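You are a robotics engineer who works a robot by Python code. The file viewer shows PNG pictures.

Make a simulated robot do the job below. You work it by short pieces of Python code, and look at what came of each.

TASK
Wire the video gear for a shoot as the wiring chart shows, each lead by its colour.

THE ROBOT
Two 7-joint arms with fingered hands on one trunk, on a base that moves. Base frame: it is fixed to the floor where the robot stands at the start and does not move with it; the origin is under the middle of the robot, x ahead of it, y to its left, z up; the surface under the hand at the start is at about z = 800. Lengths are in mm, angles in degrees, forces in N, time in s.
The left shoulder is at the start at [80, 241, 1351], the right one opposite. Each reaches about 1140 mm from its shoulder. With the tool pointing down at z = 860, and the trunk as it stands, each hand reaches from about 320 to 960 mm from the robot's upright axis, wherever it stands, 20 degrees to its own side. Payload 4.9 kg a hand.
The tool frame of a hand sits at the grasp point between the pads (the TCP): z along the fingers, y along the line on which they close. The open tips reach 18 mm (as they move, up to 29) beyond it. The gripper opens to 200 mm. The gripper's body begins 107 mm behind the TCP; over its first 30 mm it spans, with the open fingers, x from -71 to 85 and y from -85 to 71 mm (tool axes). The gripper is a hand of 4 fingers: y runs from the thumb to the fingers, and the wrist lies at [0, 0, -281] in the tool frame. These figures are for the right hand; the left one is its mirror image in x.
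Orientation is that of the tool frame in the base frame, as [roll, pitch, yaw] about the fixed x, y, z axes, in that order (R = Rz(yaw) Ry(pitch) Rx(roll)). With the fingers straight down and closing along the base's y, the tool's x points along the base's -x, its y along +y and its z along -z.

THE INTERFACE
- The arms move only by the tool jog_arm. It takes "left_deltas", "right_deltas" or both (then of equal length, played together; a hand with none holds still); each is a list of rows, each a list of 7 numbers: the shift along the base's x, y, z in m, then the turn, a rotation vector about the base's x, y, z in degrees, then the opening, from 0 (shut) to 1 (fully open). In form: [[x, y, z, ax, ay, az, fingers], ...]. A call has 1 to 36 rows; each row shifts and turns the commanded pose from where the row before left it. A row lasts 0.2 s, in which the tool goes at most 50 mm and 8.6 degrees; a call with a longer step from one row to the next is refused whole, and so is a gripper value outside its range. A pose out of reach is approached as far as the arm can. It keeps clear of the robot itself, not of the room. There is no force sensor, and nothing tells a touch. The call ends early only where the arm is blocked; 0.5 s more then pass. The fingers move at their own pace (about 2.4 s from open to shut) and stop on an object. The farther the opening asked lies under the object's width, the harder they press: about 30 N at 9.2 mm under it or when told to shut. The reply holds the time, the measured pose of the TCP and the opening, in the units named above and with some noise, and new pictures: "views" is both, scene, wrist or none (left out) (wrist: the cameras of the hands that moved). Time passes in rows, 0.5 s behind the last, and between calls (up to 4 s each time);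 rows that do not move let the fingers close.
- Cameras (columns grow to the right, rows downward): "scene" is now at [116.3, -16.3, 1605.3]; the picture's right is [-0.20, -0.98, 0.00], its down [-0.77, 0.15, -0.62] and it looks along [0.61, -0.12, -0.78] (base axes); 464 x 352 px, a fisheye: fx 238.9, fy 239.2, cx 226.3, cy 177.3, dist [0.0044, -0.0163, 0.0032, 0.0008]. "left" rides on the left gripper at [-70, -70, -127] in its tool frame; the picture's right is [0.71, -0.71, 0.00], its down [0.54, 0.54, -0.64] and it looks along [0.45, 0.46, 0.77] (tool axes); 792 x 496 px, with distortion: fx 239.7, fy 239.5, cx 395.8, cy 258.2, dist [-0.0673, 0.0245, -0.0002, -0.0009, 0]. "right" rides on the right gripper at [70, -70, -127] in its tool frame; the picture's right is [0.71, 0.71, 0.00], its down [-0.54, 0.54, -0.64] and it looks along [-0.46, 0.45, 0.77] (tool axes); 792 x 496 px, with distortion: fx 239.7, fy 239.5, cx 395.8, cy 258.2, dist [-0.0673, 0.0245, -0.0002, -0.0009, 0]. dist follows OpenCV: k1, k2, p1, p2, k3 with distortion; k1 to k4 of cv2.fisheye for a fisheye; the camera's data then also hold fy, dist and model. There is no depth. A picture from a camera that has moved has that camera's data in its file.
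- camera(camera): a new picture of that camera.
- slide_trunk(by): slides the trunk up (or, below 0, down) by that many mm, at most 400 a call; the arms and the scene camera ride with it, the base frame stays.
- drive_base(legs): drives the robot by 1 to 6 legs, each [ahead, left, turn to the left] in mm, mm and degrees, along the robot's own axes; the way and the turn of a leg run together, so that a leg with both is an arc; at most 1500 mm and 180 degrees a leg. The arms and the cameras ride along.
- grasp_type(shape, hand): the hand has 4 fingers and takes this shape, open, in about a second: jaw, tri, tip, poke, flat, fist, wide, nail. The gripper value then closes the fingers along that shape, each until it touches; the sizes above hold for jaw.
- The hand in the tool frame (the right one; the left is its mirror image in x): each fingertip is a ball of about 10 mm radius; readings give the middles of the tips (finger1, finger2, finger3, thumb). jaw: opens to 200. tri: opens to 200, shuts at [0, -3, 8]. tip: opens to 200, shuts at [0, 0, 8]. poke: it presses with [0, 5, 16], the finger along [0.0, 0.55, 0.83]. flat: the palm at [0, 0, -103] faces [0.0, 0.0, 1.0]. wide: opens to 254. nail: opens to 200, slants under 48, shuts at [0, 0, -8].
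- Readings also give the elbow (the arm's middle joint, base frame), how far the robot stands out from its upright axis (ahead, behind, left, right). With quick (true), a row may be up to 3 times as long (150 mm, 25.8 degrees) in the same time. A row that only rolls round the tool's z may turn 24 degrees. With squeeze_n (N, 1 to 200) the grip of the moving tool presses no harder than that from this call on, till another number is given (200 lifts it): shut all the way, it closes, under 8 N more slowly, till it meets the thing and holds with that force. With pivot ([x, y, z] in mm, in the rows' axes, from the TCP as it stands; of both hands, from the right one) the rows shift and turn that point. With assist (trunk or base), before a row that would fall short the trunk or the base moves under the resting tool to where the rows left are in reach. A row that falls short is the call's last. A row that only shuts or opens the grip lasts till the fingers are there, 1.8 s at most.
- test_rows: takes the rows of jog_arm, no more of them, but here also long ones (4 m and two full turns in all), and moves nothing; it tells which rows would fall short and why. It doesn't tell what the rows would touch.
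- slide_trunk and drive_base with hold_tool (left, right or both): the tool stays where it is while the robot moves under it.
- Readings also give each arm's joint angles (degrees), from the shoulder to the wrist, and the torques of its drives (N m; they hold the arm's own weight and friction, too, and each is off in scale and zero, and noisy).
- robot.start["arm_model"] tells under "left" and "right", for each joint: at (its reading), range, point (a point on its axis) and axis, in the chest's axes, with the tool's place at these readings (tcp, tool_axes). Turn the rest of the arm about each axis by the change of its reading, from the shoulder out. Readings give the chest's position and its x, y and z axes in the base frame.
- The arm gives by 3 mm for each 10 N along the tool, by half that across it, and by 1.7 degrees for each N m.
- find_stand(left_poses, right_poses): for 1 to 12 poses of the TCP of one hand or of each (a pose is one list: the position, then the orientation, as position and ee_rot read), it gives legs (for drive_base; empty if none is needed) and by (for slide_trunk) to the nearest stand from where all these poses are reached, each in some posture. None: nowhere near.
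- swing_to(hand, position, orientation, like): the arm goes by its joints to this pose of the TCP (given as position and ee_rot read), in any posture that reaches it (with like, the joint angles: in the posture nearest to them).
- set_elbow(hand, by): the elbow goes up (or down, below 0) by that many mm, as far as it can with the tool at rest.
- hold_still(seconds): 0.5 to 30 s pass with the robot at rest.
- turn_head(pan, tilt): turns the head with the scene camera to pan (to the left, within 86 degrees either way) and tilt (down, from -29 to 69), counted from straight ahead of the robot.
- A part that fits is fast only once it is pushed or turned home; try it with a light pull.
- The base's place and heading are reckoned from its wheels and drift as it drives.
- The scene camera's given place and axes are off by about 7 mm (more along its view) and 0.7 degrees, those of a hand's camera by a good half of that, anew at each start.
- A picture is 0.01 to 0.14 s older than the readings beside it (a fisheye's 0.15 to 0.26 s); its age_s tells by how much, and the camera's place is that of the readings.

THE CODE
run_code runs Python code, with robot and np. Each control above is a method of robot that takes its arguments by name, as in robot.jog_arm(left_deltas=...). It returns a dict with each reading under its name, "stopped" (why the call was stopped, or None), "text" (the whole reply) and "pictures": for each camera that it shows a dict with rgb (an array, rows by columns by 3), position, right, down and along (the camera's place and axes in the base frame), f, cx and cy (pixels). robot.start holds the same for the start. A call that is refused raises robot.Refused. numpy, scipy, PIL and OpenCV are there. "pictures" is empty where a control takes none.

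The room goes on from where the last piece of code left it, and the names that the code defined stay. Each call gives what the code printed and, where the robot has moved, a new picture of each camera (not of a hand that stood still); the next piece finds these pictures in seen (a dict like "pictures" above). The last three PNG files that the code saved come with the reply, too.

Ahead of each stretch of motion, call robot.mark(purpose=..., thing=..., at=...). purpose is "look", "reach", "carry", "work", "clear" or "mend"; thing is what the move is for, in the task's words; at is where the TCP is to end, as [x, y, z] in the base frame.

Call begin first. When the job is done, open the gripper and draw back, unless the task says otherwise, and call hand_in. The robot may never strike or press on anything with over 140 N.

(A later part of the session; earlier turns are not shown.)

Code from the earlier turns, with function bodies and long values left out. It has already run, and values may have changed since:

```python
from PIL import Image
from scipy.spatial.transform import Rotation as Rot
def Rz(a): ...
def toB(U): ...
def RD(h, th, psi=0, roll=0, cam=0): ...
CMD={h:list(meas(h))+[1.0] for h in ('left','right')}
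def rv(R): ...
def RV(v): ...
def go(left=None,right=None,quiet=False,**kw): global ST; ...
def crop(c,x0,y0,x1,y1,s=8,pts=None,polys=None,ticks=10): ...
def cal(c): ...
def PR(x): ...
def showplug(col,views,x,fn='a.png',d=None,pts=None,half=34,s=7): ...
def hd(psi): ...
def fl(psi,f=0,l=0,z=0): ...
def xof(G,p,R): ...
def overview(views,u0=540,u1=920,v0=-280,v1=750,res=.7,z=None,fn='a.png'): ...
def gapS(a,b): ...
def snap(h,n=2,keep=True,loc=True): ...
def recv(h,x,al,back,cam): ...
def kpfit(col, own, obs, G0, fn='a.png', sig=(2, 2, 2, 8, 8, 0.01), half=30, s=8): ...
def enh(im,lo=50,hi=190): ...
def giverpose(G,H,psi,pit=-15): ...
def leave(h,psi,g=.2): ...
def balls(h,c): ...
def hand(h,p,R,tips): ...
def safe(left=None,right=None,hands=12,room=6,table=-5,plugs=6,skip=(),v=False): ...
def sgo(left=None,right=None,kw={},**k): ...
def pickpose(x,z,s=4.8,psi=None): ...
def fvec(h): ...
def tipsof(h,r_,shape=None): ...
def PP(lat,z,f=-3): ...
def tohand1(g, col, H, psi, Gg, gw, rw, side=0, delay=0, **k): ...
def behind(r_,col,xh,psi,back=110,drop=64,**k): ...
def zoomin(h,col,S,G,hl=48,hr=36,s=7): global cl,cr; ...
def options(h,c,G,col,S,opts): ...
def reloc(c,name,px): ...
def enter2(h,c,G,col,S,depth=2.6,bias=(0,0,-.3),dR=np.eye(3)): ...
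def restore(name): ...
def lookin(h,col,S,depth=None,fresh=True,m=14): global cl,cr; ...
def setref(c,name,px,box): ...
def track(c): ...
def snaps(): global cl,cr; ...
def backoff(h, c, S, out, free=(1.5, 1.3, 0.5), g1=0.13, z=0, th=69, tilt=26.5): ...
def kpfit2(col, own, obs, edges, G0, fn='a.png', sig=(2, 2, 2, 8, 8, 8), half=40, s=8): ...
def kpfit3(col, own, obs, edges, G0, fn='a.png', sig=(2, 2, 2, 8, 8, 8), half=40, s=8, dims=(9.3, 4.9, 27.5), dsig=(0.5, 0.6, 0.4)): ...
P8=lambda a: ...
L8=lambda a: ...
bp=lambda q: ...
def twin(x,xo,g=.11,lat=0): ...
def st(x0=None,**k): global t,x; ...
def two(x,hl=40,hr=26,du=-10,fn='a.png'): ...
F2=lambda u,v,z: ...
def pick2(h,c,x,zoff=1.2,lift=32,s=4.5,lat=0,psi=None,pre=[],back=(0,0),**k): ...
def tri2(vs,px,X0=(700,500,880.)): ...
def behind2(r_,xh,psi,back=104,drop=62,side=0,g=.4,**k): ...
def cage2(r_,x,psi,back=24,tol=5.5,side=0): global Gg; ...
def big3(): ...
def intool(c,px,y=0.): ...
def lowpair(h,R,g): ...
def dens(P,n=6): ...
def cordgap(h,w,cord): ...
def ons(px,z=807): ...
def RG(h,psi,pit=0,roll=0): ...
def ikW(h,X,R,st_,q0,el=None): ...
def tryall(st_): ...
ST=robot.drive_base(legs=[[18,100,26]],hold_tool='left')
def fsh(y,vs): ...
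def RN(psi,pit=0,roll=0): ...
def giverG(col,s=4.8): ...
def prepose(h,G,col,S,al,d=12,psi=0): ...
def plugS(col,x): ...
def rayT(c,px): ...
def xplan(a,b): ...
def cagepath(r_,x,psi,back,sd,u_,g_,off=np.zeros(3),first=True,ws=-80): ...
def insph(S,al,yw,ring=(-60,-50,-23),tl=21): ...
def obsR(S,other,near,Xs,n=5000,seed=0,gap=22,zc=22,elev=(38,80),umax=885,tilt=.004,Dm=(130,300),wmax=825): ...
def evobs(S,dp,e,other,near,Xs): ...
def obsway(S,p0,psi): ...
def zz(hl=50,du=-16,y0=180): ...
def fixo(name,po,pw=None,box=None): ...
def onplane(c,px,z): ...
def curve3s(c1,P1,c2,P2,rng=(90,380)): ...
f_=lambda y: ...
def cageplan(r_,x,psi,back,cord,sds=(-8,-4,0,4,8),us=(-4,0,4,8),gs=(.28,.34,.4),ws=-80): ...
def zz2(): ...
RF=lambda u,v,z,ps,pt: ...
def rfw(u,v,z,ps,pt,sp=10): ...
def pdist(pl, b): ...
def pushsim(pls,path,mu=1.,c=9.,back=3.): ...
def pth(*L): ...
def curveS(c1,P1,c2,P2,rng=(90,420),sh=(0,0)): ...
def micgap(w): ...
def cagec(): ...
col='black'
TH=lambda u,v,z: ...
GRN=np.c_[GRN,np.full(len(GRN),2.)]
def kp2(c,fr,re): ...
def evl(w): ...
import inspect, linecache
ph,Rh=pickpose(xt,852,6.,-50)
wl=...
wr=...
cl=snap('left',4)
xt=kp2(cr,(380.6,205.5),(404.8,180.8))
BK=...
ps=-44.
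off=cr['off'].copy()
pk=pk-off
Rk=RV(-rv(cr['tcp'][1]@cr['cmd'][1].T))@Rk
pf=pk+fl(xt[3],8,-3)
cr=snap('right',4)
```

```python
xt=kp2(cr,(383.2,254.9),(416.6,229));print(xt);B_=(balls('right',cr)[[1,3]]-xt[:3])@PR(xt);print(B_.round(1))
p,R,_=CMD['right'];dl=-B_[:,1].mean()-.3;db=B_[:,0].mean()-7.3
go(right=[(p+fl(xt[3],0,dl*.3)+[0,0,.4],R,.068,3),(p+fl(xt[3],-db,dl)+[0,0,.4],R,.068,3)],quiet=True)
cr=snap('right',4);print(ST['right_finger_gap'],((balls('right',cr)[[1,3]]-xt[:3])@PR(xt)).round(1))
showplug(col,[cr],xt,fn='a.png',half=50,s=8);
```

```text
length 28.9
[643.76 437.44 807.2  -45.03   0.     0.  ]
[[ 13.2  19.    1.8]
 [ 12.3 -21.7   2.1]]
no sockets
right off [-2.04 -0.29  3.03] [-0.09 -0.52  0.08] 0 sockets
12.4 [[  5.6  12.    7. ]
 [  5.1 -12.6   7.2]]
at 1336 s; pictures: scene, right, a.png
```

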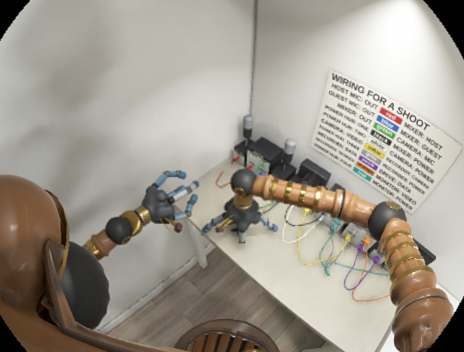

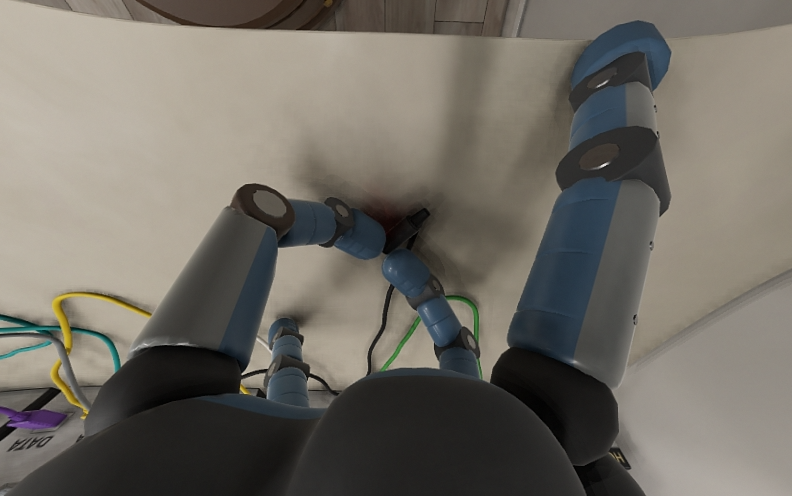

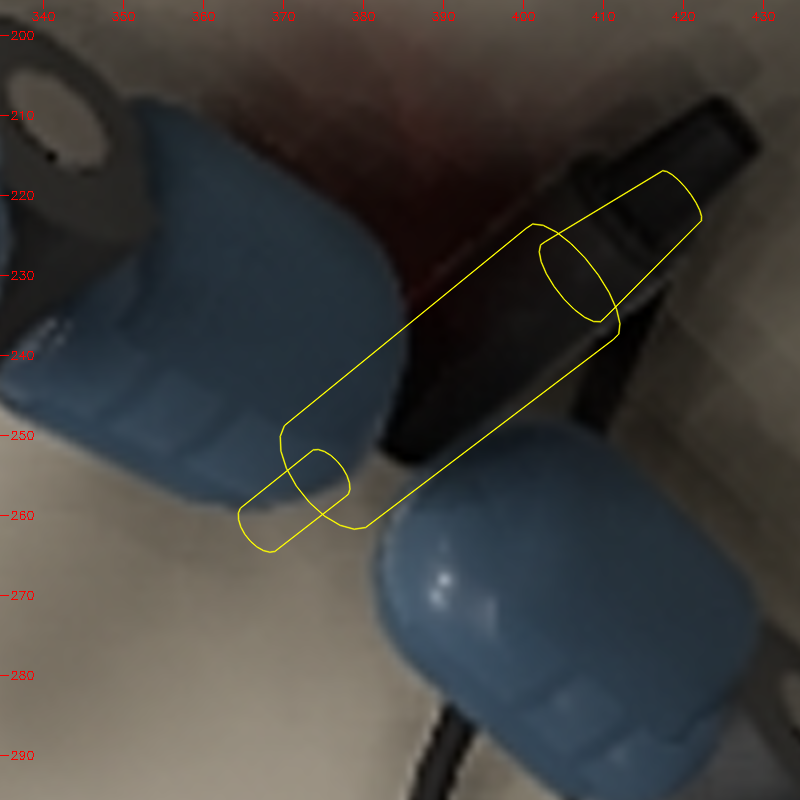

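```python
p,R,_=CMD['right']
robot.mark(purpose='mend',thing='second black plug, folded cord',at=toB(p+[0,0,12]).tolist())
go(right=[(p+[0,0,1.5],R,.13,3),(p+fl(xt[3],3,0)+[0,0,12],R,.13,6)],quiet=True)
cr=snap('right',6);print(ST['right_finger_gap'],((balls('right',cr)[[1,3]]-xt[:3])@PR(xt)).round(1))
showplug(col,[cr],xt,fn='a.png',half=50,s=8);Image.fromarray(cr['rgb']).resize((1584,992),Image.BICUBIC).save('b.png')
```

```text
no sockets
right off [-2.87  0.61  0.3 ] [ 0.02 -0.28  0.1 ] 0 sockets
26.0 [[  6.5  23.5  14.5]
 [  7.6 -22.6  14.5]]
at 1337 s; pictures: scene, right, a.png, b.png
```

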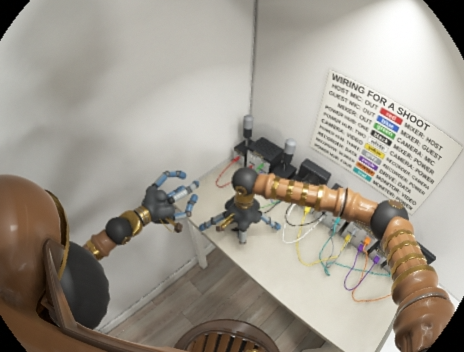

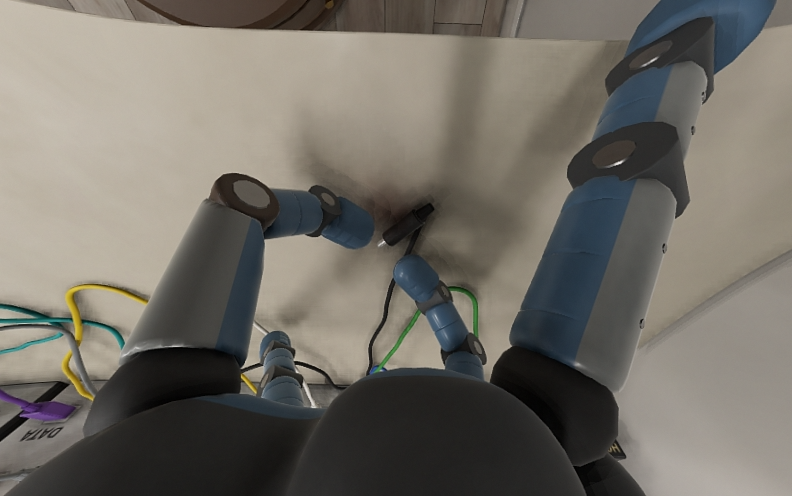

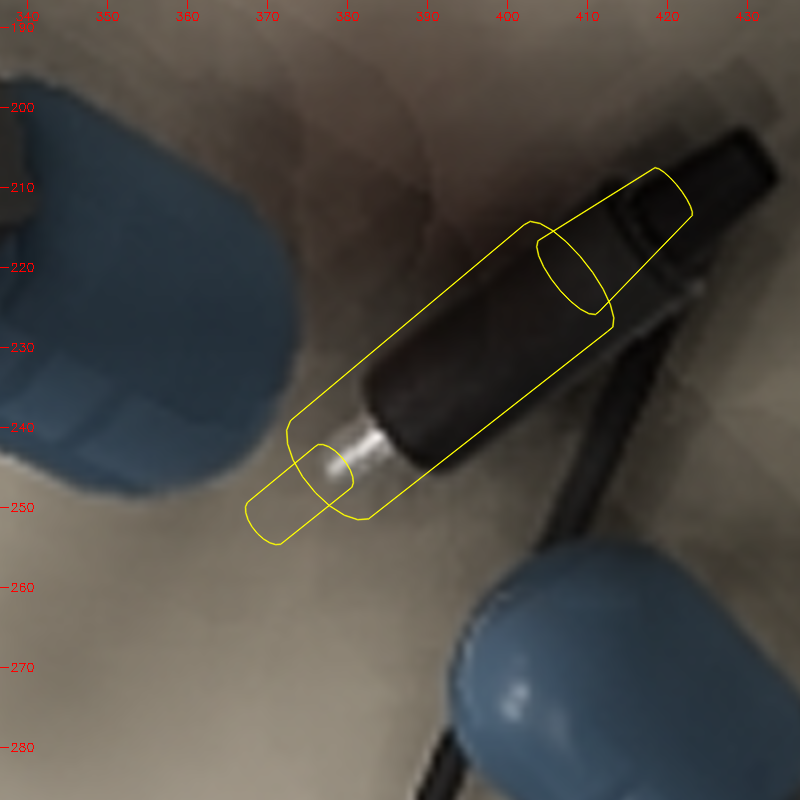

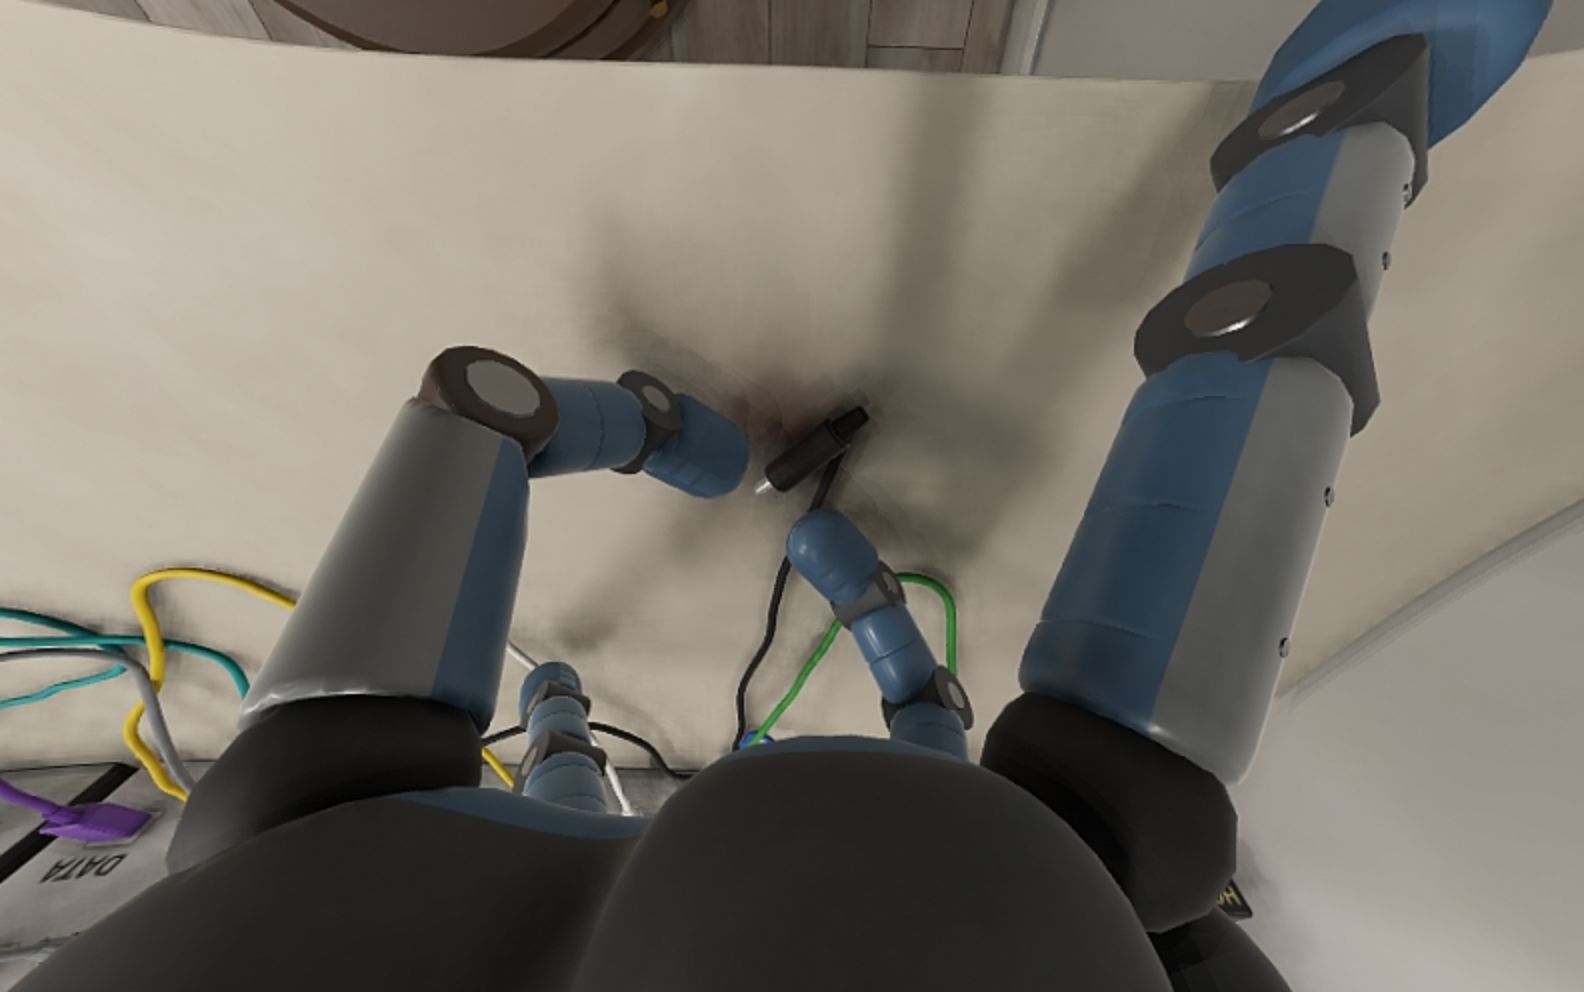

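```python
xt=kp2(cr,(386.2,240.2),(417.6,216));print(xt,[((np.r_[onplane(cr,px,803.7),803.7]-xt[:3])@PR(xt)).round(1) for px in ((415,235),(407,253),(391,285))])
Pv=xt[:3]-15*hd(xt[3]);oo=CMD['right'][0]-cr['tcp'][0];bl=(balls('right',cr)[1]-cr['tcp'][0])@Rz(-44.);print(bl)
def arcp(a,y,z):
    b=Pv+fl(a,24,y);b[2]=z;return (b-Rz(a)@bl+oo,RN(a))
w=[(*arcp(xt[3],17,817),None,6)]
for a,y,z in ((-47,12.8,816.4),(-58,12.5,816.4),(-70,12.5,816.4),(-82,13.5,815),(-94,14.5,813.5),(-106,14.8,813),(-118,14.8,813),(-126,14.8,813)): w.append((*arcp(a,y,z),None,8,5))
robot.mark(purpose='mend',thing='second black plug, turned to unfold its cord',at=toB(w[-1][0]).tolist())
sgo(right=w,v=True);cr=snap('right',6)
xq=np.r_[Pv+15*hd(-126),-126,0,0];print(((balls('right',cr)[[1,3]]-xq[:3])@PR(xq)).round(1))
showplug(col,[cr],xq,fn='a.png',half=50,s=8);Image.fromarray(cr['rgb']).resize((1584,992),Image.BICUBIC).save('b.png')
```

```text
length 27.9
[639.79 443.35 807.2  -46.26   0.     0.  ] [array([-1.9, 12.1, -3.5]), array([12.7, 20.4, -3.5]), array([44.7, 37. , -3.5])]
[-0.61 23.12  8.16]
{'r:table': (0.9, 17, 18), 'b:hands': (21.1, 19, 59, 80)} 23 rows
right [   7.   66. -101.   93.   65.  -82.   67.    0.] [  10.   66. -100.   95.   66.  -82.  152.    0.]
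right pos [608.76 439.97 804.2 ] err [-2.34  1.41 -0.33] rot [-0.52  0.13  0.4 ] gap 26.4 q [  8.1  53.1 -88.2  94.6  53.3 -94.5 145.3] el [ 717.32   36.79 1083.1 ]
no sockets
right off [-2.42  0.83 -0.69] [-0.51  0.02  0.44] 0 sockets
[[  8.2  15.    5. ]
 [  9.  -31.1   4.7]]
at 1342 s; pictures: scene, right, a.png, b.png
```

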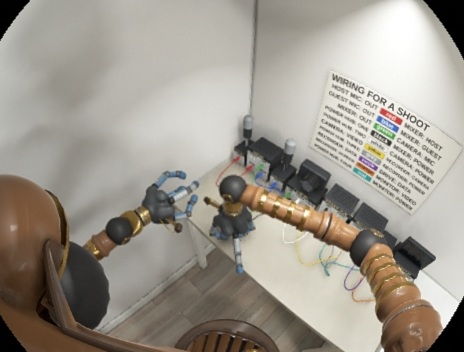

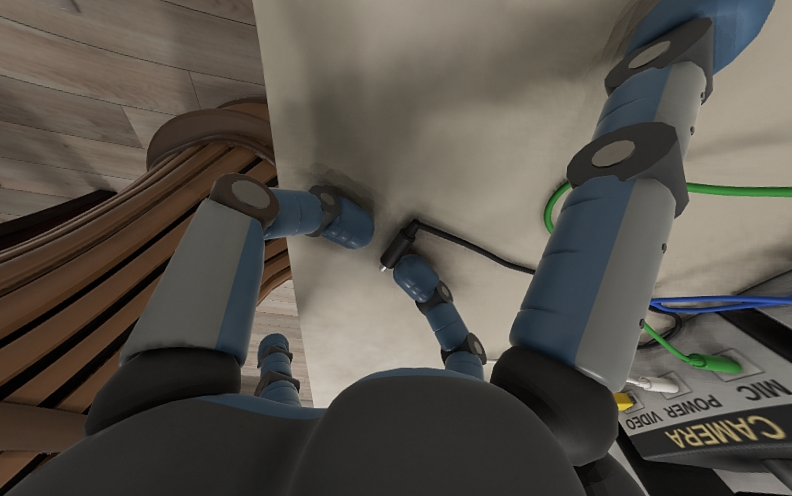

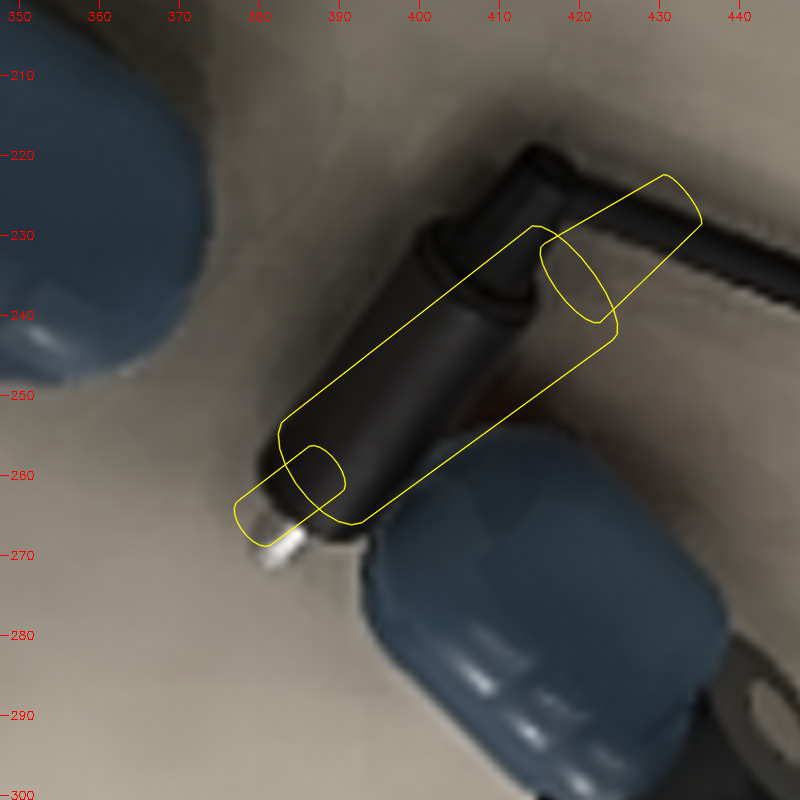

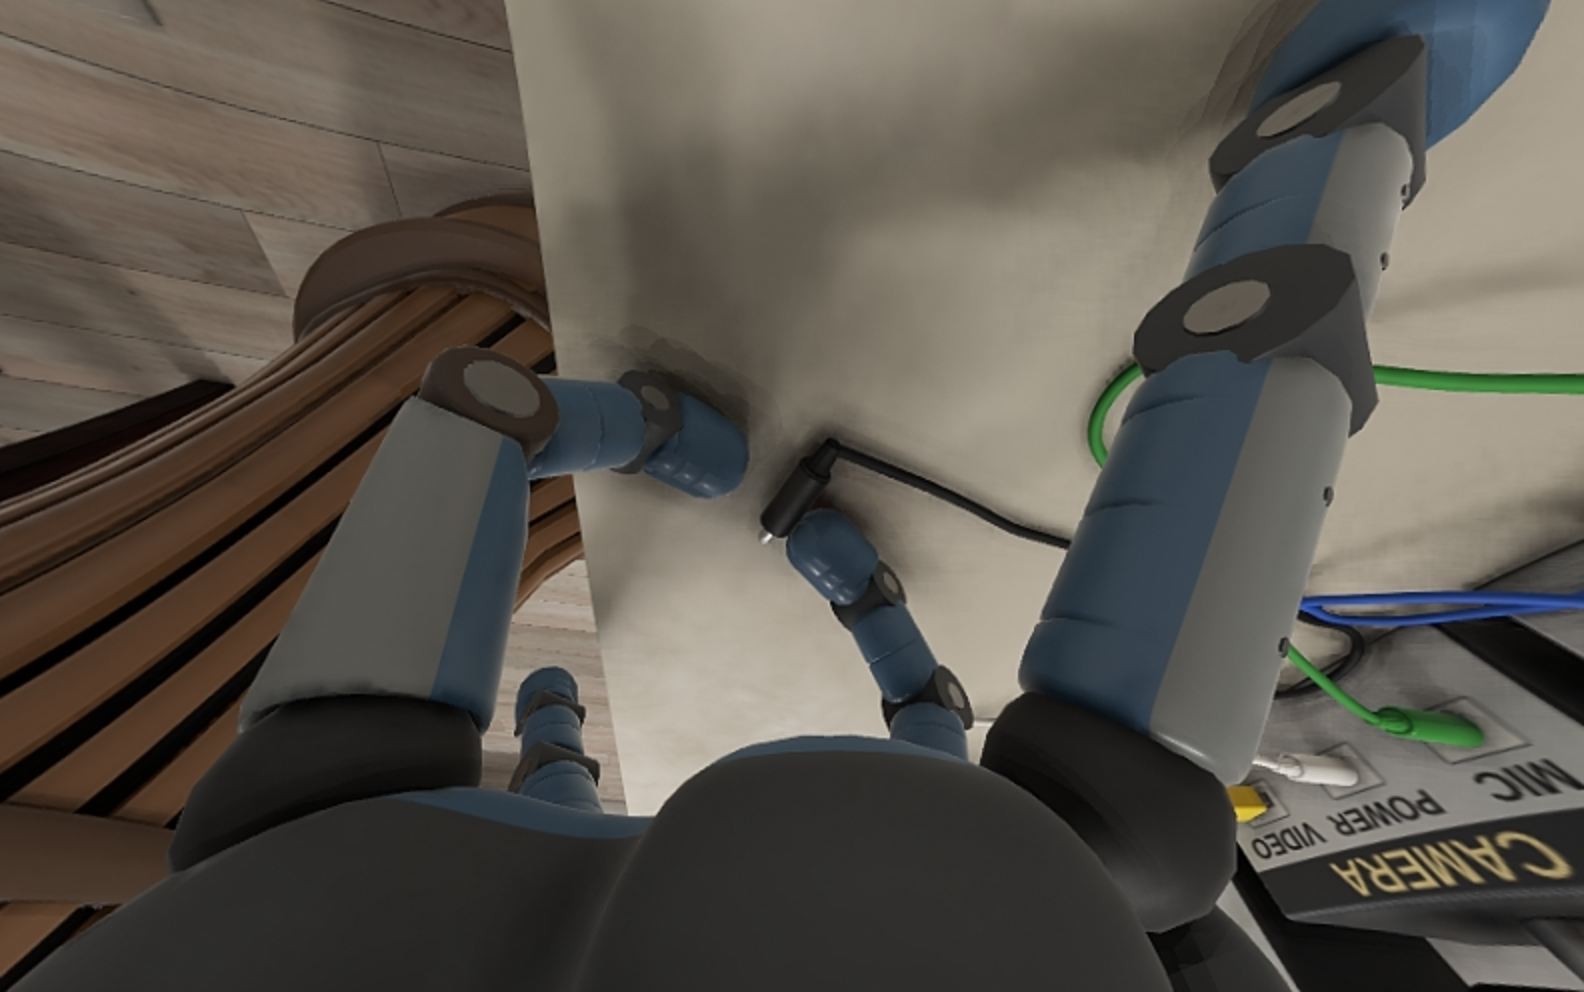

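```python
xt=kp2(cr,(387.6,261.6),(407.2,234.6));print(xt);showplug(col,[cr],xt,fn='c.png')
ps=xt[3]-5;pk,Rk=pickpose(xt,801.7,6.3,ps);off=cr['off'].copy();off[2]=.6
pk=pk-off;Rk=RV(-rv(cr['tcp'][1]@cr['cmd'][1].T))@Rk;print(pk,CMD['right'][0])
robot.mark(purpose='reach',thing='second black plug',at=toB(pk).tolist())
sgo(right=[(pk+[0,0,2.5],Rk,.11,4,4),(pk,Rk,.11,3)],kw=dict(quiet=True))
cr=snap('right',3);print(((balls('right',cr)[[1,3]]-xt[:3])@PR(xt)).round(1));showplug(col,[cr],xt,fn='a.png',half=45,s=8);
```

```text
length 25.9
[ 616.81  440.78  807.2  -109.92    0.      0.  ]
[616.66 432.85 801.1 ] [611.1  438.56 804.53]
{'r:table': (-2.6, 3, 18)} 4 rows
no sockets
right off [-2.71 -1.13 -0.07] [-0.62 -0.14  0.43] 0 sockets
[[ 11.3  21.4   1.9]
 [  7.6 -20.1   2.2]]
at 1343 s; pictures: scene, right, c.png, a.png
```

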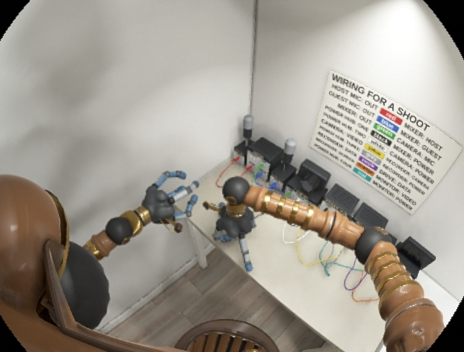

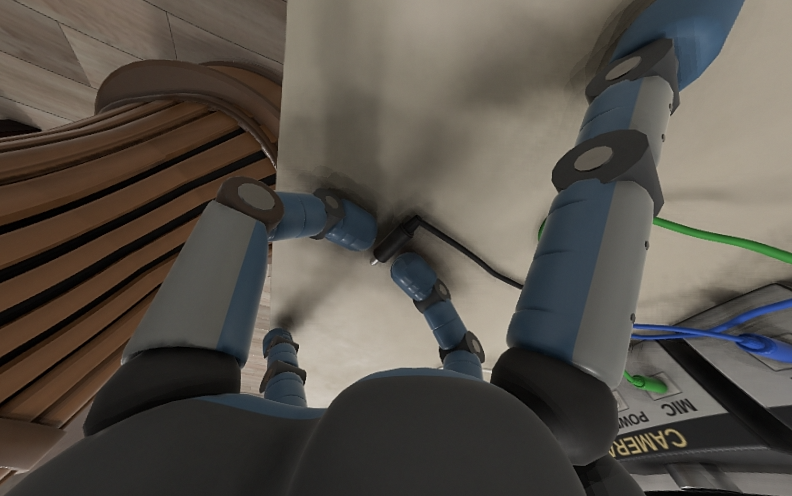

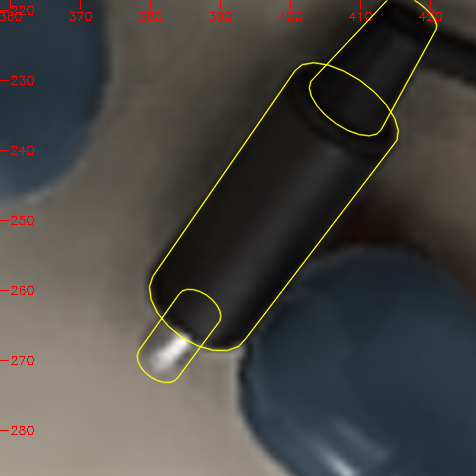

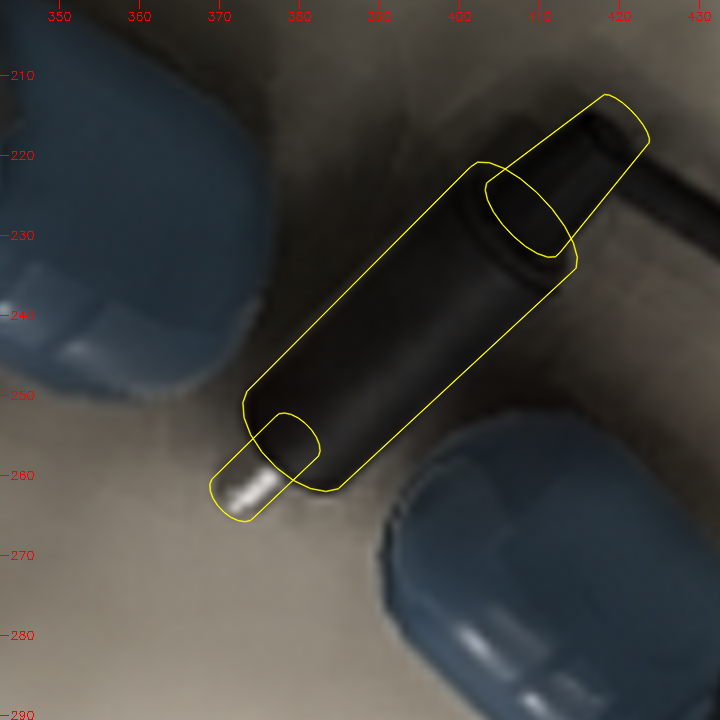

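```python
go(right=[(None,None,0)],squeeze_n=5,quiet=True)
p,R,_=CMD['right'];robot.mark(purpose='carry',thing='second black plug',at=toB(p+[6,2,55]).tolist())
go(right=[(p+[0,0,24],None,0,8),(p+[8,2,55],None,0,11)],quiet=True);t=np.array(ST['right_fingertips']);print('gap',ST['right_finger_gap'],t.tolist())
cr=snap('right',4);cl=snap('left',3);Gg=(np.array([6.5,0,-5.]),giverG(col)[1]);showplug(col,[cr],xof(Gg,*cr['tcp']),fn='a.png',half=45,s=8)
Image.fromarray(cr['rgb']).resize((1584,992),Image.BICUBIC).save('b.png');Image.fromarray(cl['rgb']).resize((1584,992),Image.BICUBIC).save('c.png')
```

```text
gap 6.4 [[128.3, -0.1, 0.6], [-0.2, 12.7, -7.5], [-122.5, 0.7, 3.2], [0.8, -12.2, -7.4]]
no sockets
right off [-3.    0.59 -0.97] [-0.61 -0.15  0.45] 0 sockets
no sockets
left off [ 0.53 -1.28 -3.44] [-0.28 -0.15  0.12] 0 sockets
at 1346 s; pictures: scene, right, a.png, b.png, c.png
```

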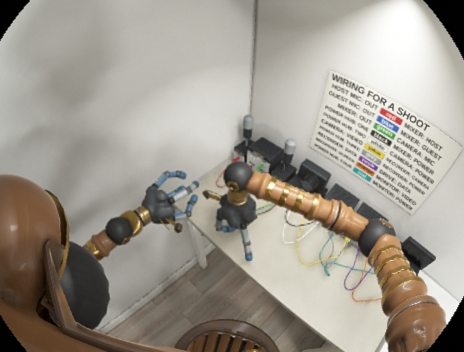

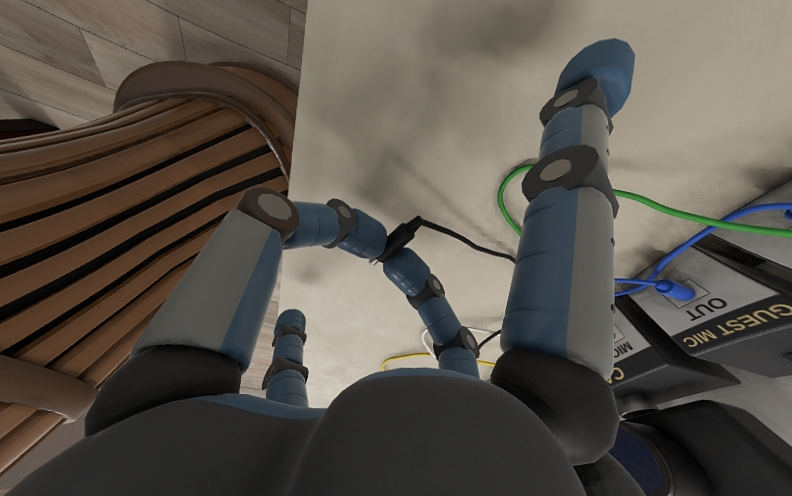

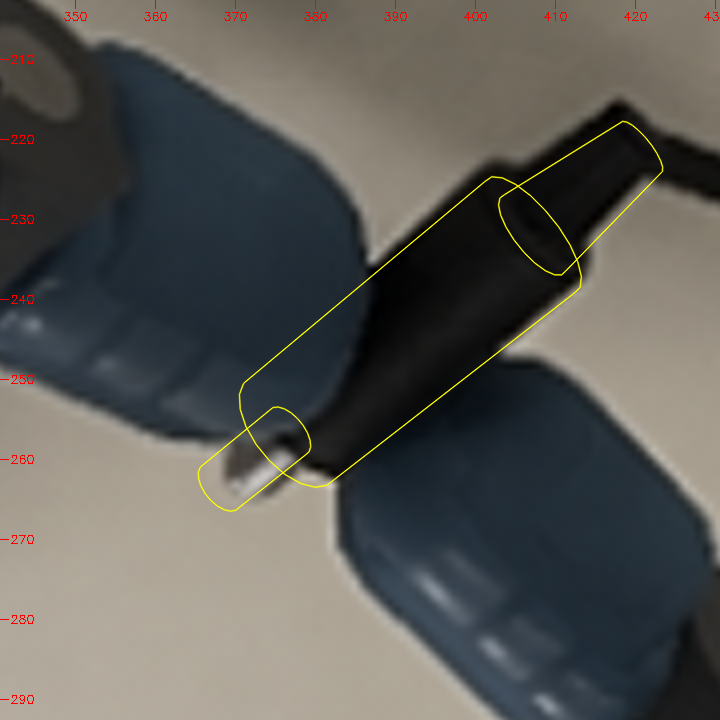

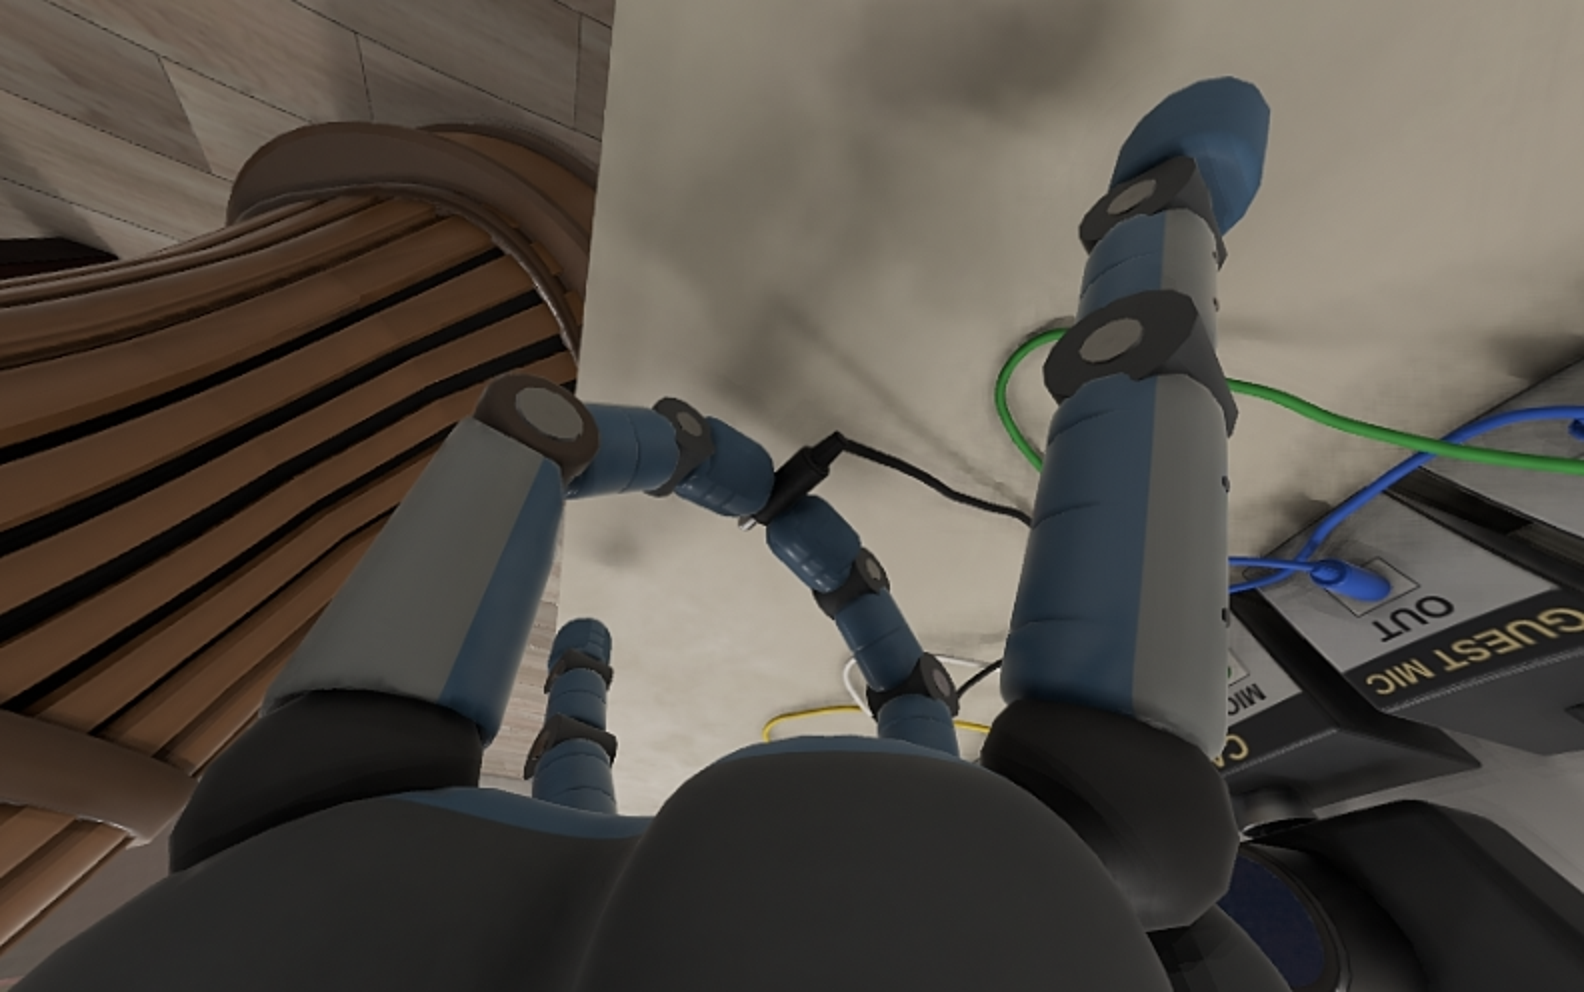

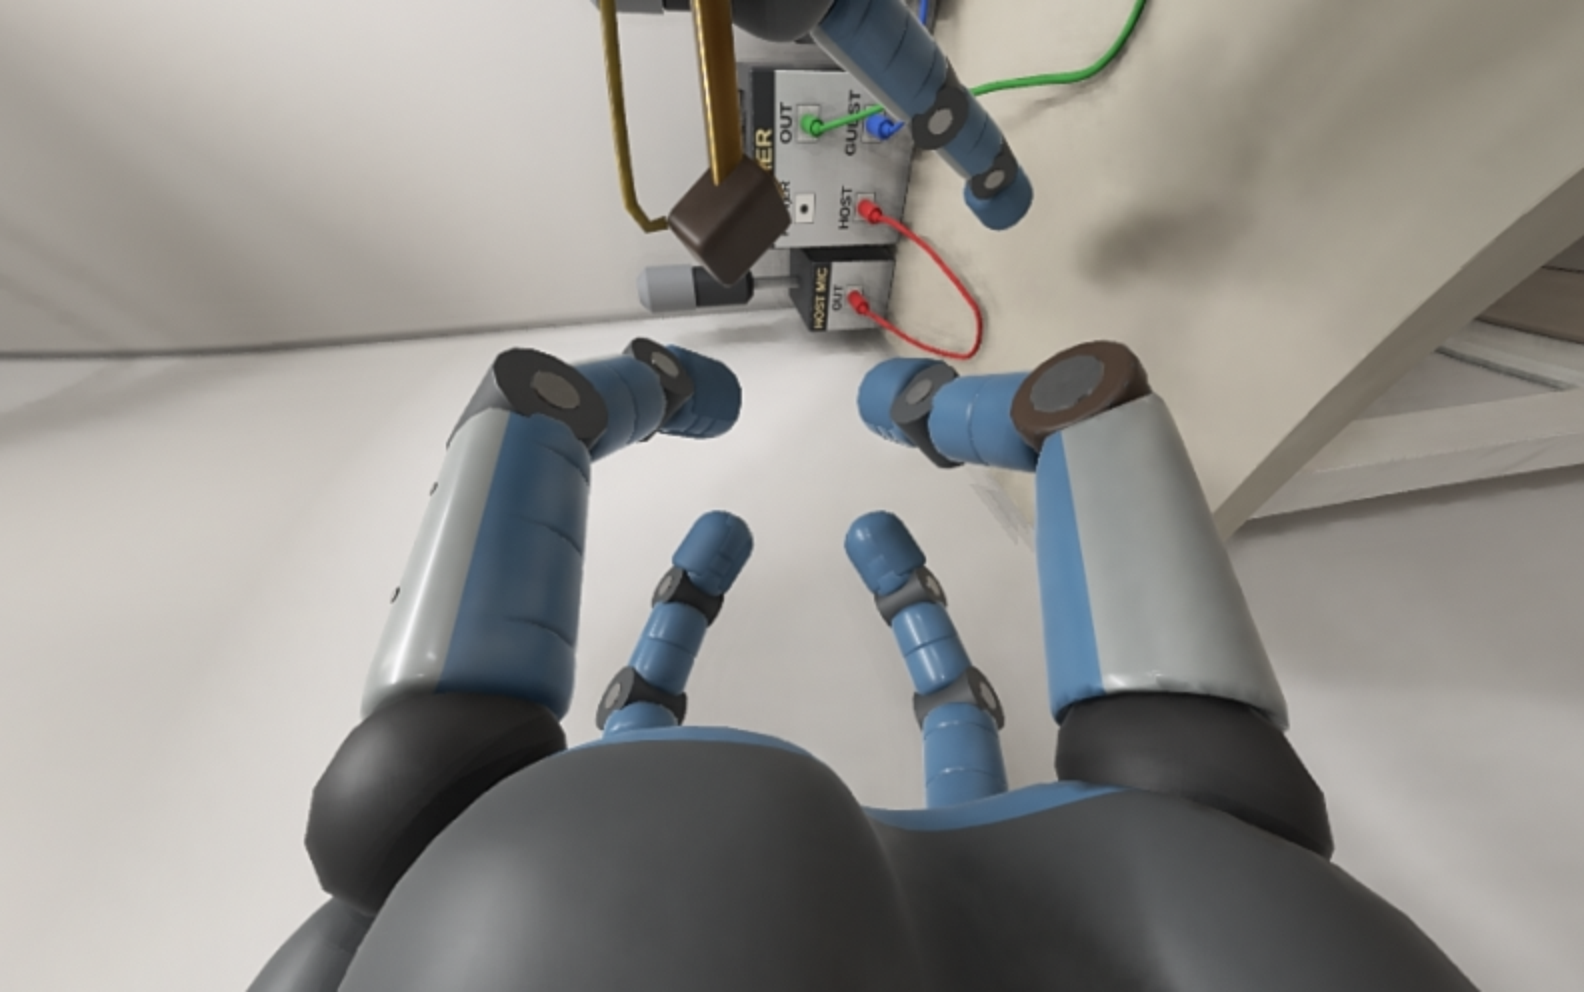

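```python
obs=[(cr,(-27.7,0,0),(407.7,228.8),.6),(cr,(-38.5,0,0),(420.5,217.8),.6),(cr,(0,0,0),(378,257.3),1.),(cr,(8.8,0,0),(370.5,263),1.)]
x,Gg=kpfit(col,cr,obs,Gg,sig=(3,1.,1.,8,3,.01),half=40,s=8,fn='a.png')
H=np.array([768,545,1003.]);psi=8;pg,Rg=giverpose(Gg,H,psi);print(pg,Rot.from_matrix(Rg@RN(0).T).as_euler('ZYX',degrees=True))
pr,Rr=recv('left',np.r_[H,psi,-15,0],15,20.5,90);pw=pr-108*Rr[:,2]+fl(psi,-8,10,-60);Rw=RD('left',76,psi,0,90);print(pw)
wg=[((628,432,930),RN(-113),0,14,6),((640,430,1005),RN(-105),0,14,6),((710,455,1015),RN(-72),0,14,8),((755,500,1018),RN(-32,-4),0,14,8),((772,535,1012),RN(-4,-11),0,12,8),(pg,RN(6,-15),0,8,8)]
for k in range(22,40,2):
    wl=[(None,None,None)]*k+[((590,575,950),Rw,.36,20,6),(pw,Rw,.4,16,6)]
    try: safe(right=wg,left=wl,hands=7,v=True);break
    except RuntimeError as e: print(k,e)
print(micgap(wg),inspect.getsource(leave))
```

```text
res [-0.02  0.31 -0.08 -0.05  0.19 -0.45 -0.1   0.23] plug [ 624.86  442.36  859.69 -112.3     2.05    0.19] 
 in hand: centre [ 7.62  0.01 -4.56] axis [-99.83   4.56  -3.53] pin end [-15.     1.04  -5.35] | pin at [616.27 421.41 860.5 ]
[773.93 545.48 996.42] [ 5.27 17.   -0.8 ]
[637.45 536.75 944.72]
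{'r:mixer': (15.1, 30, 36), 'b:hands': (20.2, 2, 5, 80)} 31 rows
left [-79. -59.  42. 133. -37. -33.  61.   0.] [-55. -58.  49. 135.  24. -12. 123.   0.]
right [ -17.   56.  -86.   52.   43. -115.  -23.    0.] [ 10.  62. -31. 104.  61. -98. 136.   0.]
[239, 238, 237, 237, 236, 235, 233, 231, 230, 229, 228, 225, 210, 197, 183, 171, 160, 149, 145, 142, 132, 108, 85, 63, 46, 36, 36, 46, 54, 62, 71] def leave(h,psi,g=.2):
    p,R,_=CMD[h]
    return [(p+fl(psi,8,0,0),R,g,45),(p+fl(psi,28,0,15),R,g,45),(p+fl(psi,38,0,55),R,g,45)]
at 1346 s; pictures: scene, a.png
```

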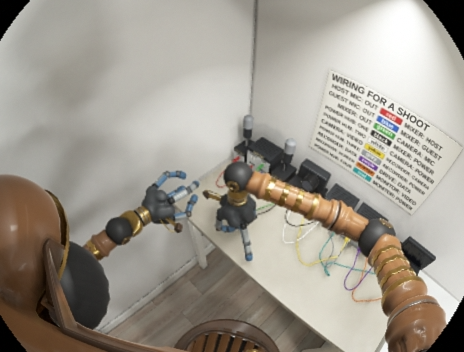

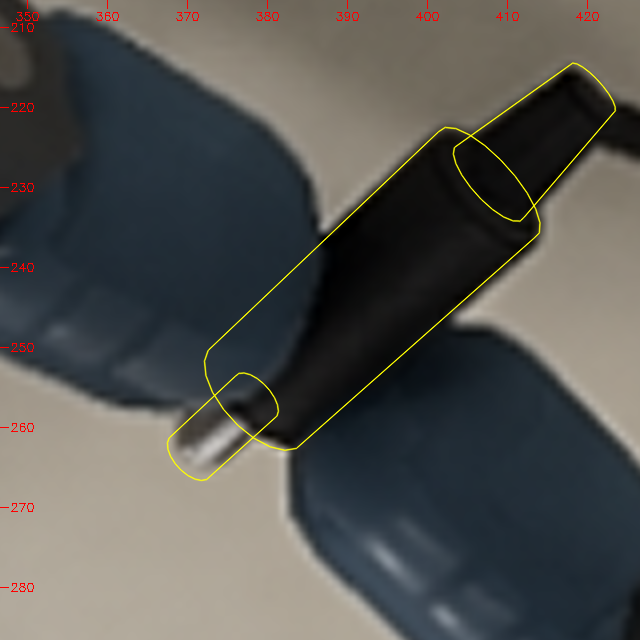

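```python
robot.mark(purpose='carry',thing='black plug, to the other hand',at=toB(pg).tolist())
go(right=wg[:3],squeeze_n=8);cr=snap('right',3);cl=snap('left',3);print(ST['right_finger_gap'])
Image.fromarray(cr['rgb']).resize((1584,992),Image.BICUBIC).save('b.png');Image.fromarray(cl['rgb']).resize((1584,992),Image.BICUBIC).save('c.png')
```

```text
right pos [ 707.46  454.4  1013.9 ] err [-2.54 -0.6  -1.1 ] rot [-0.29 -0.09 -0.  ] gap 6.1 q [  9.9  77.5 -84.2  94.6  77.7 -96.8  90.4] el [ 795.26   48.13 1259.2 ]
no sockets
right off [-2.42 -1.39 -1.74] [-0.26 -0.15  0.09] 0 sockets
left off [ 0.82 -2.   -3.75] [-0.29 -0.14  0.08] 1 sockets
6.1
at 1350 s; pictures: scene, right, b.png, c.png
```

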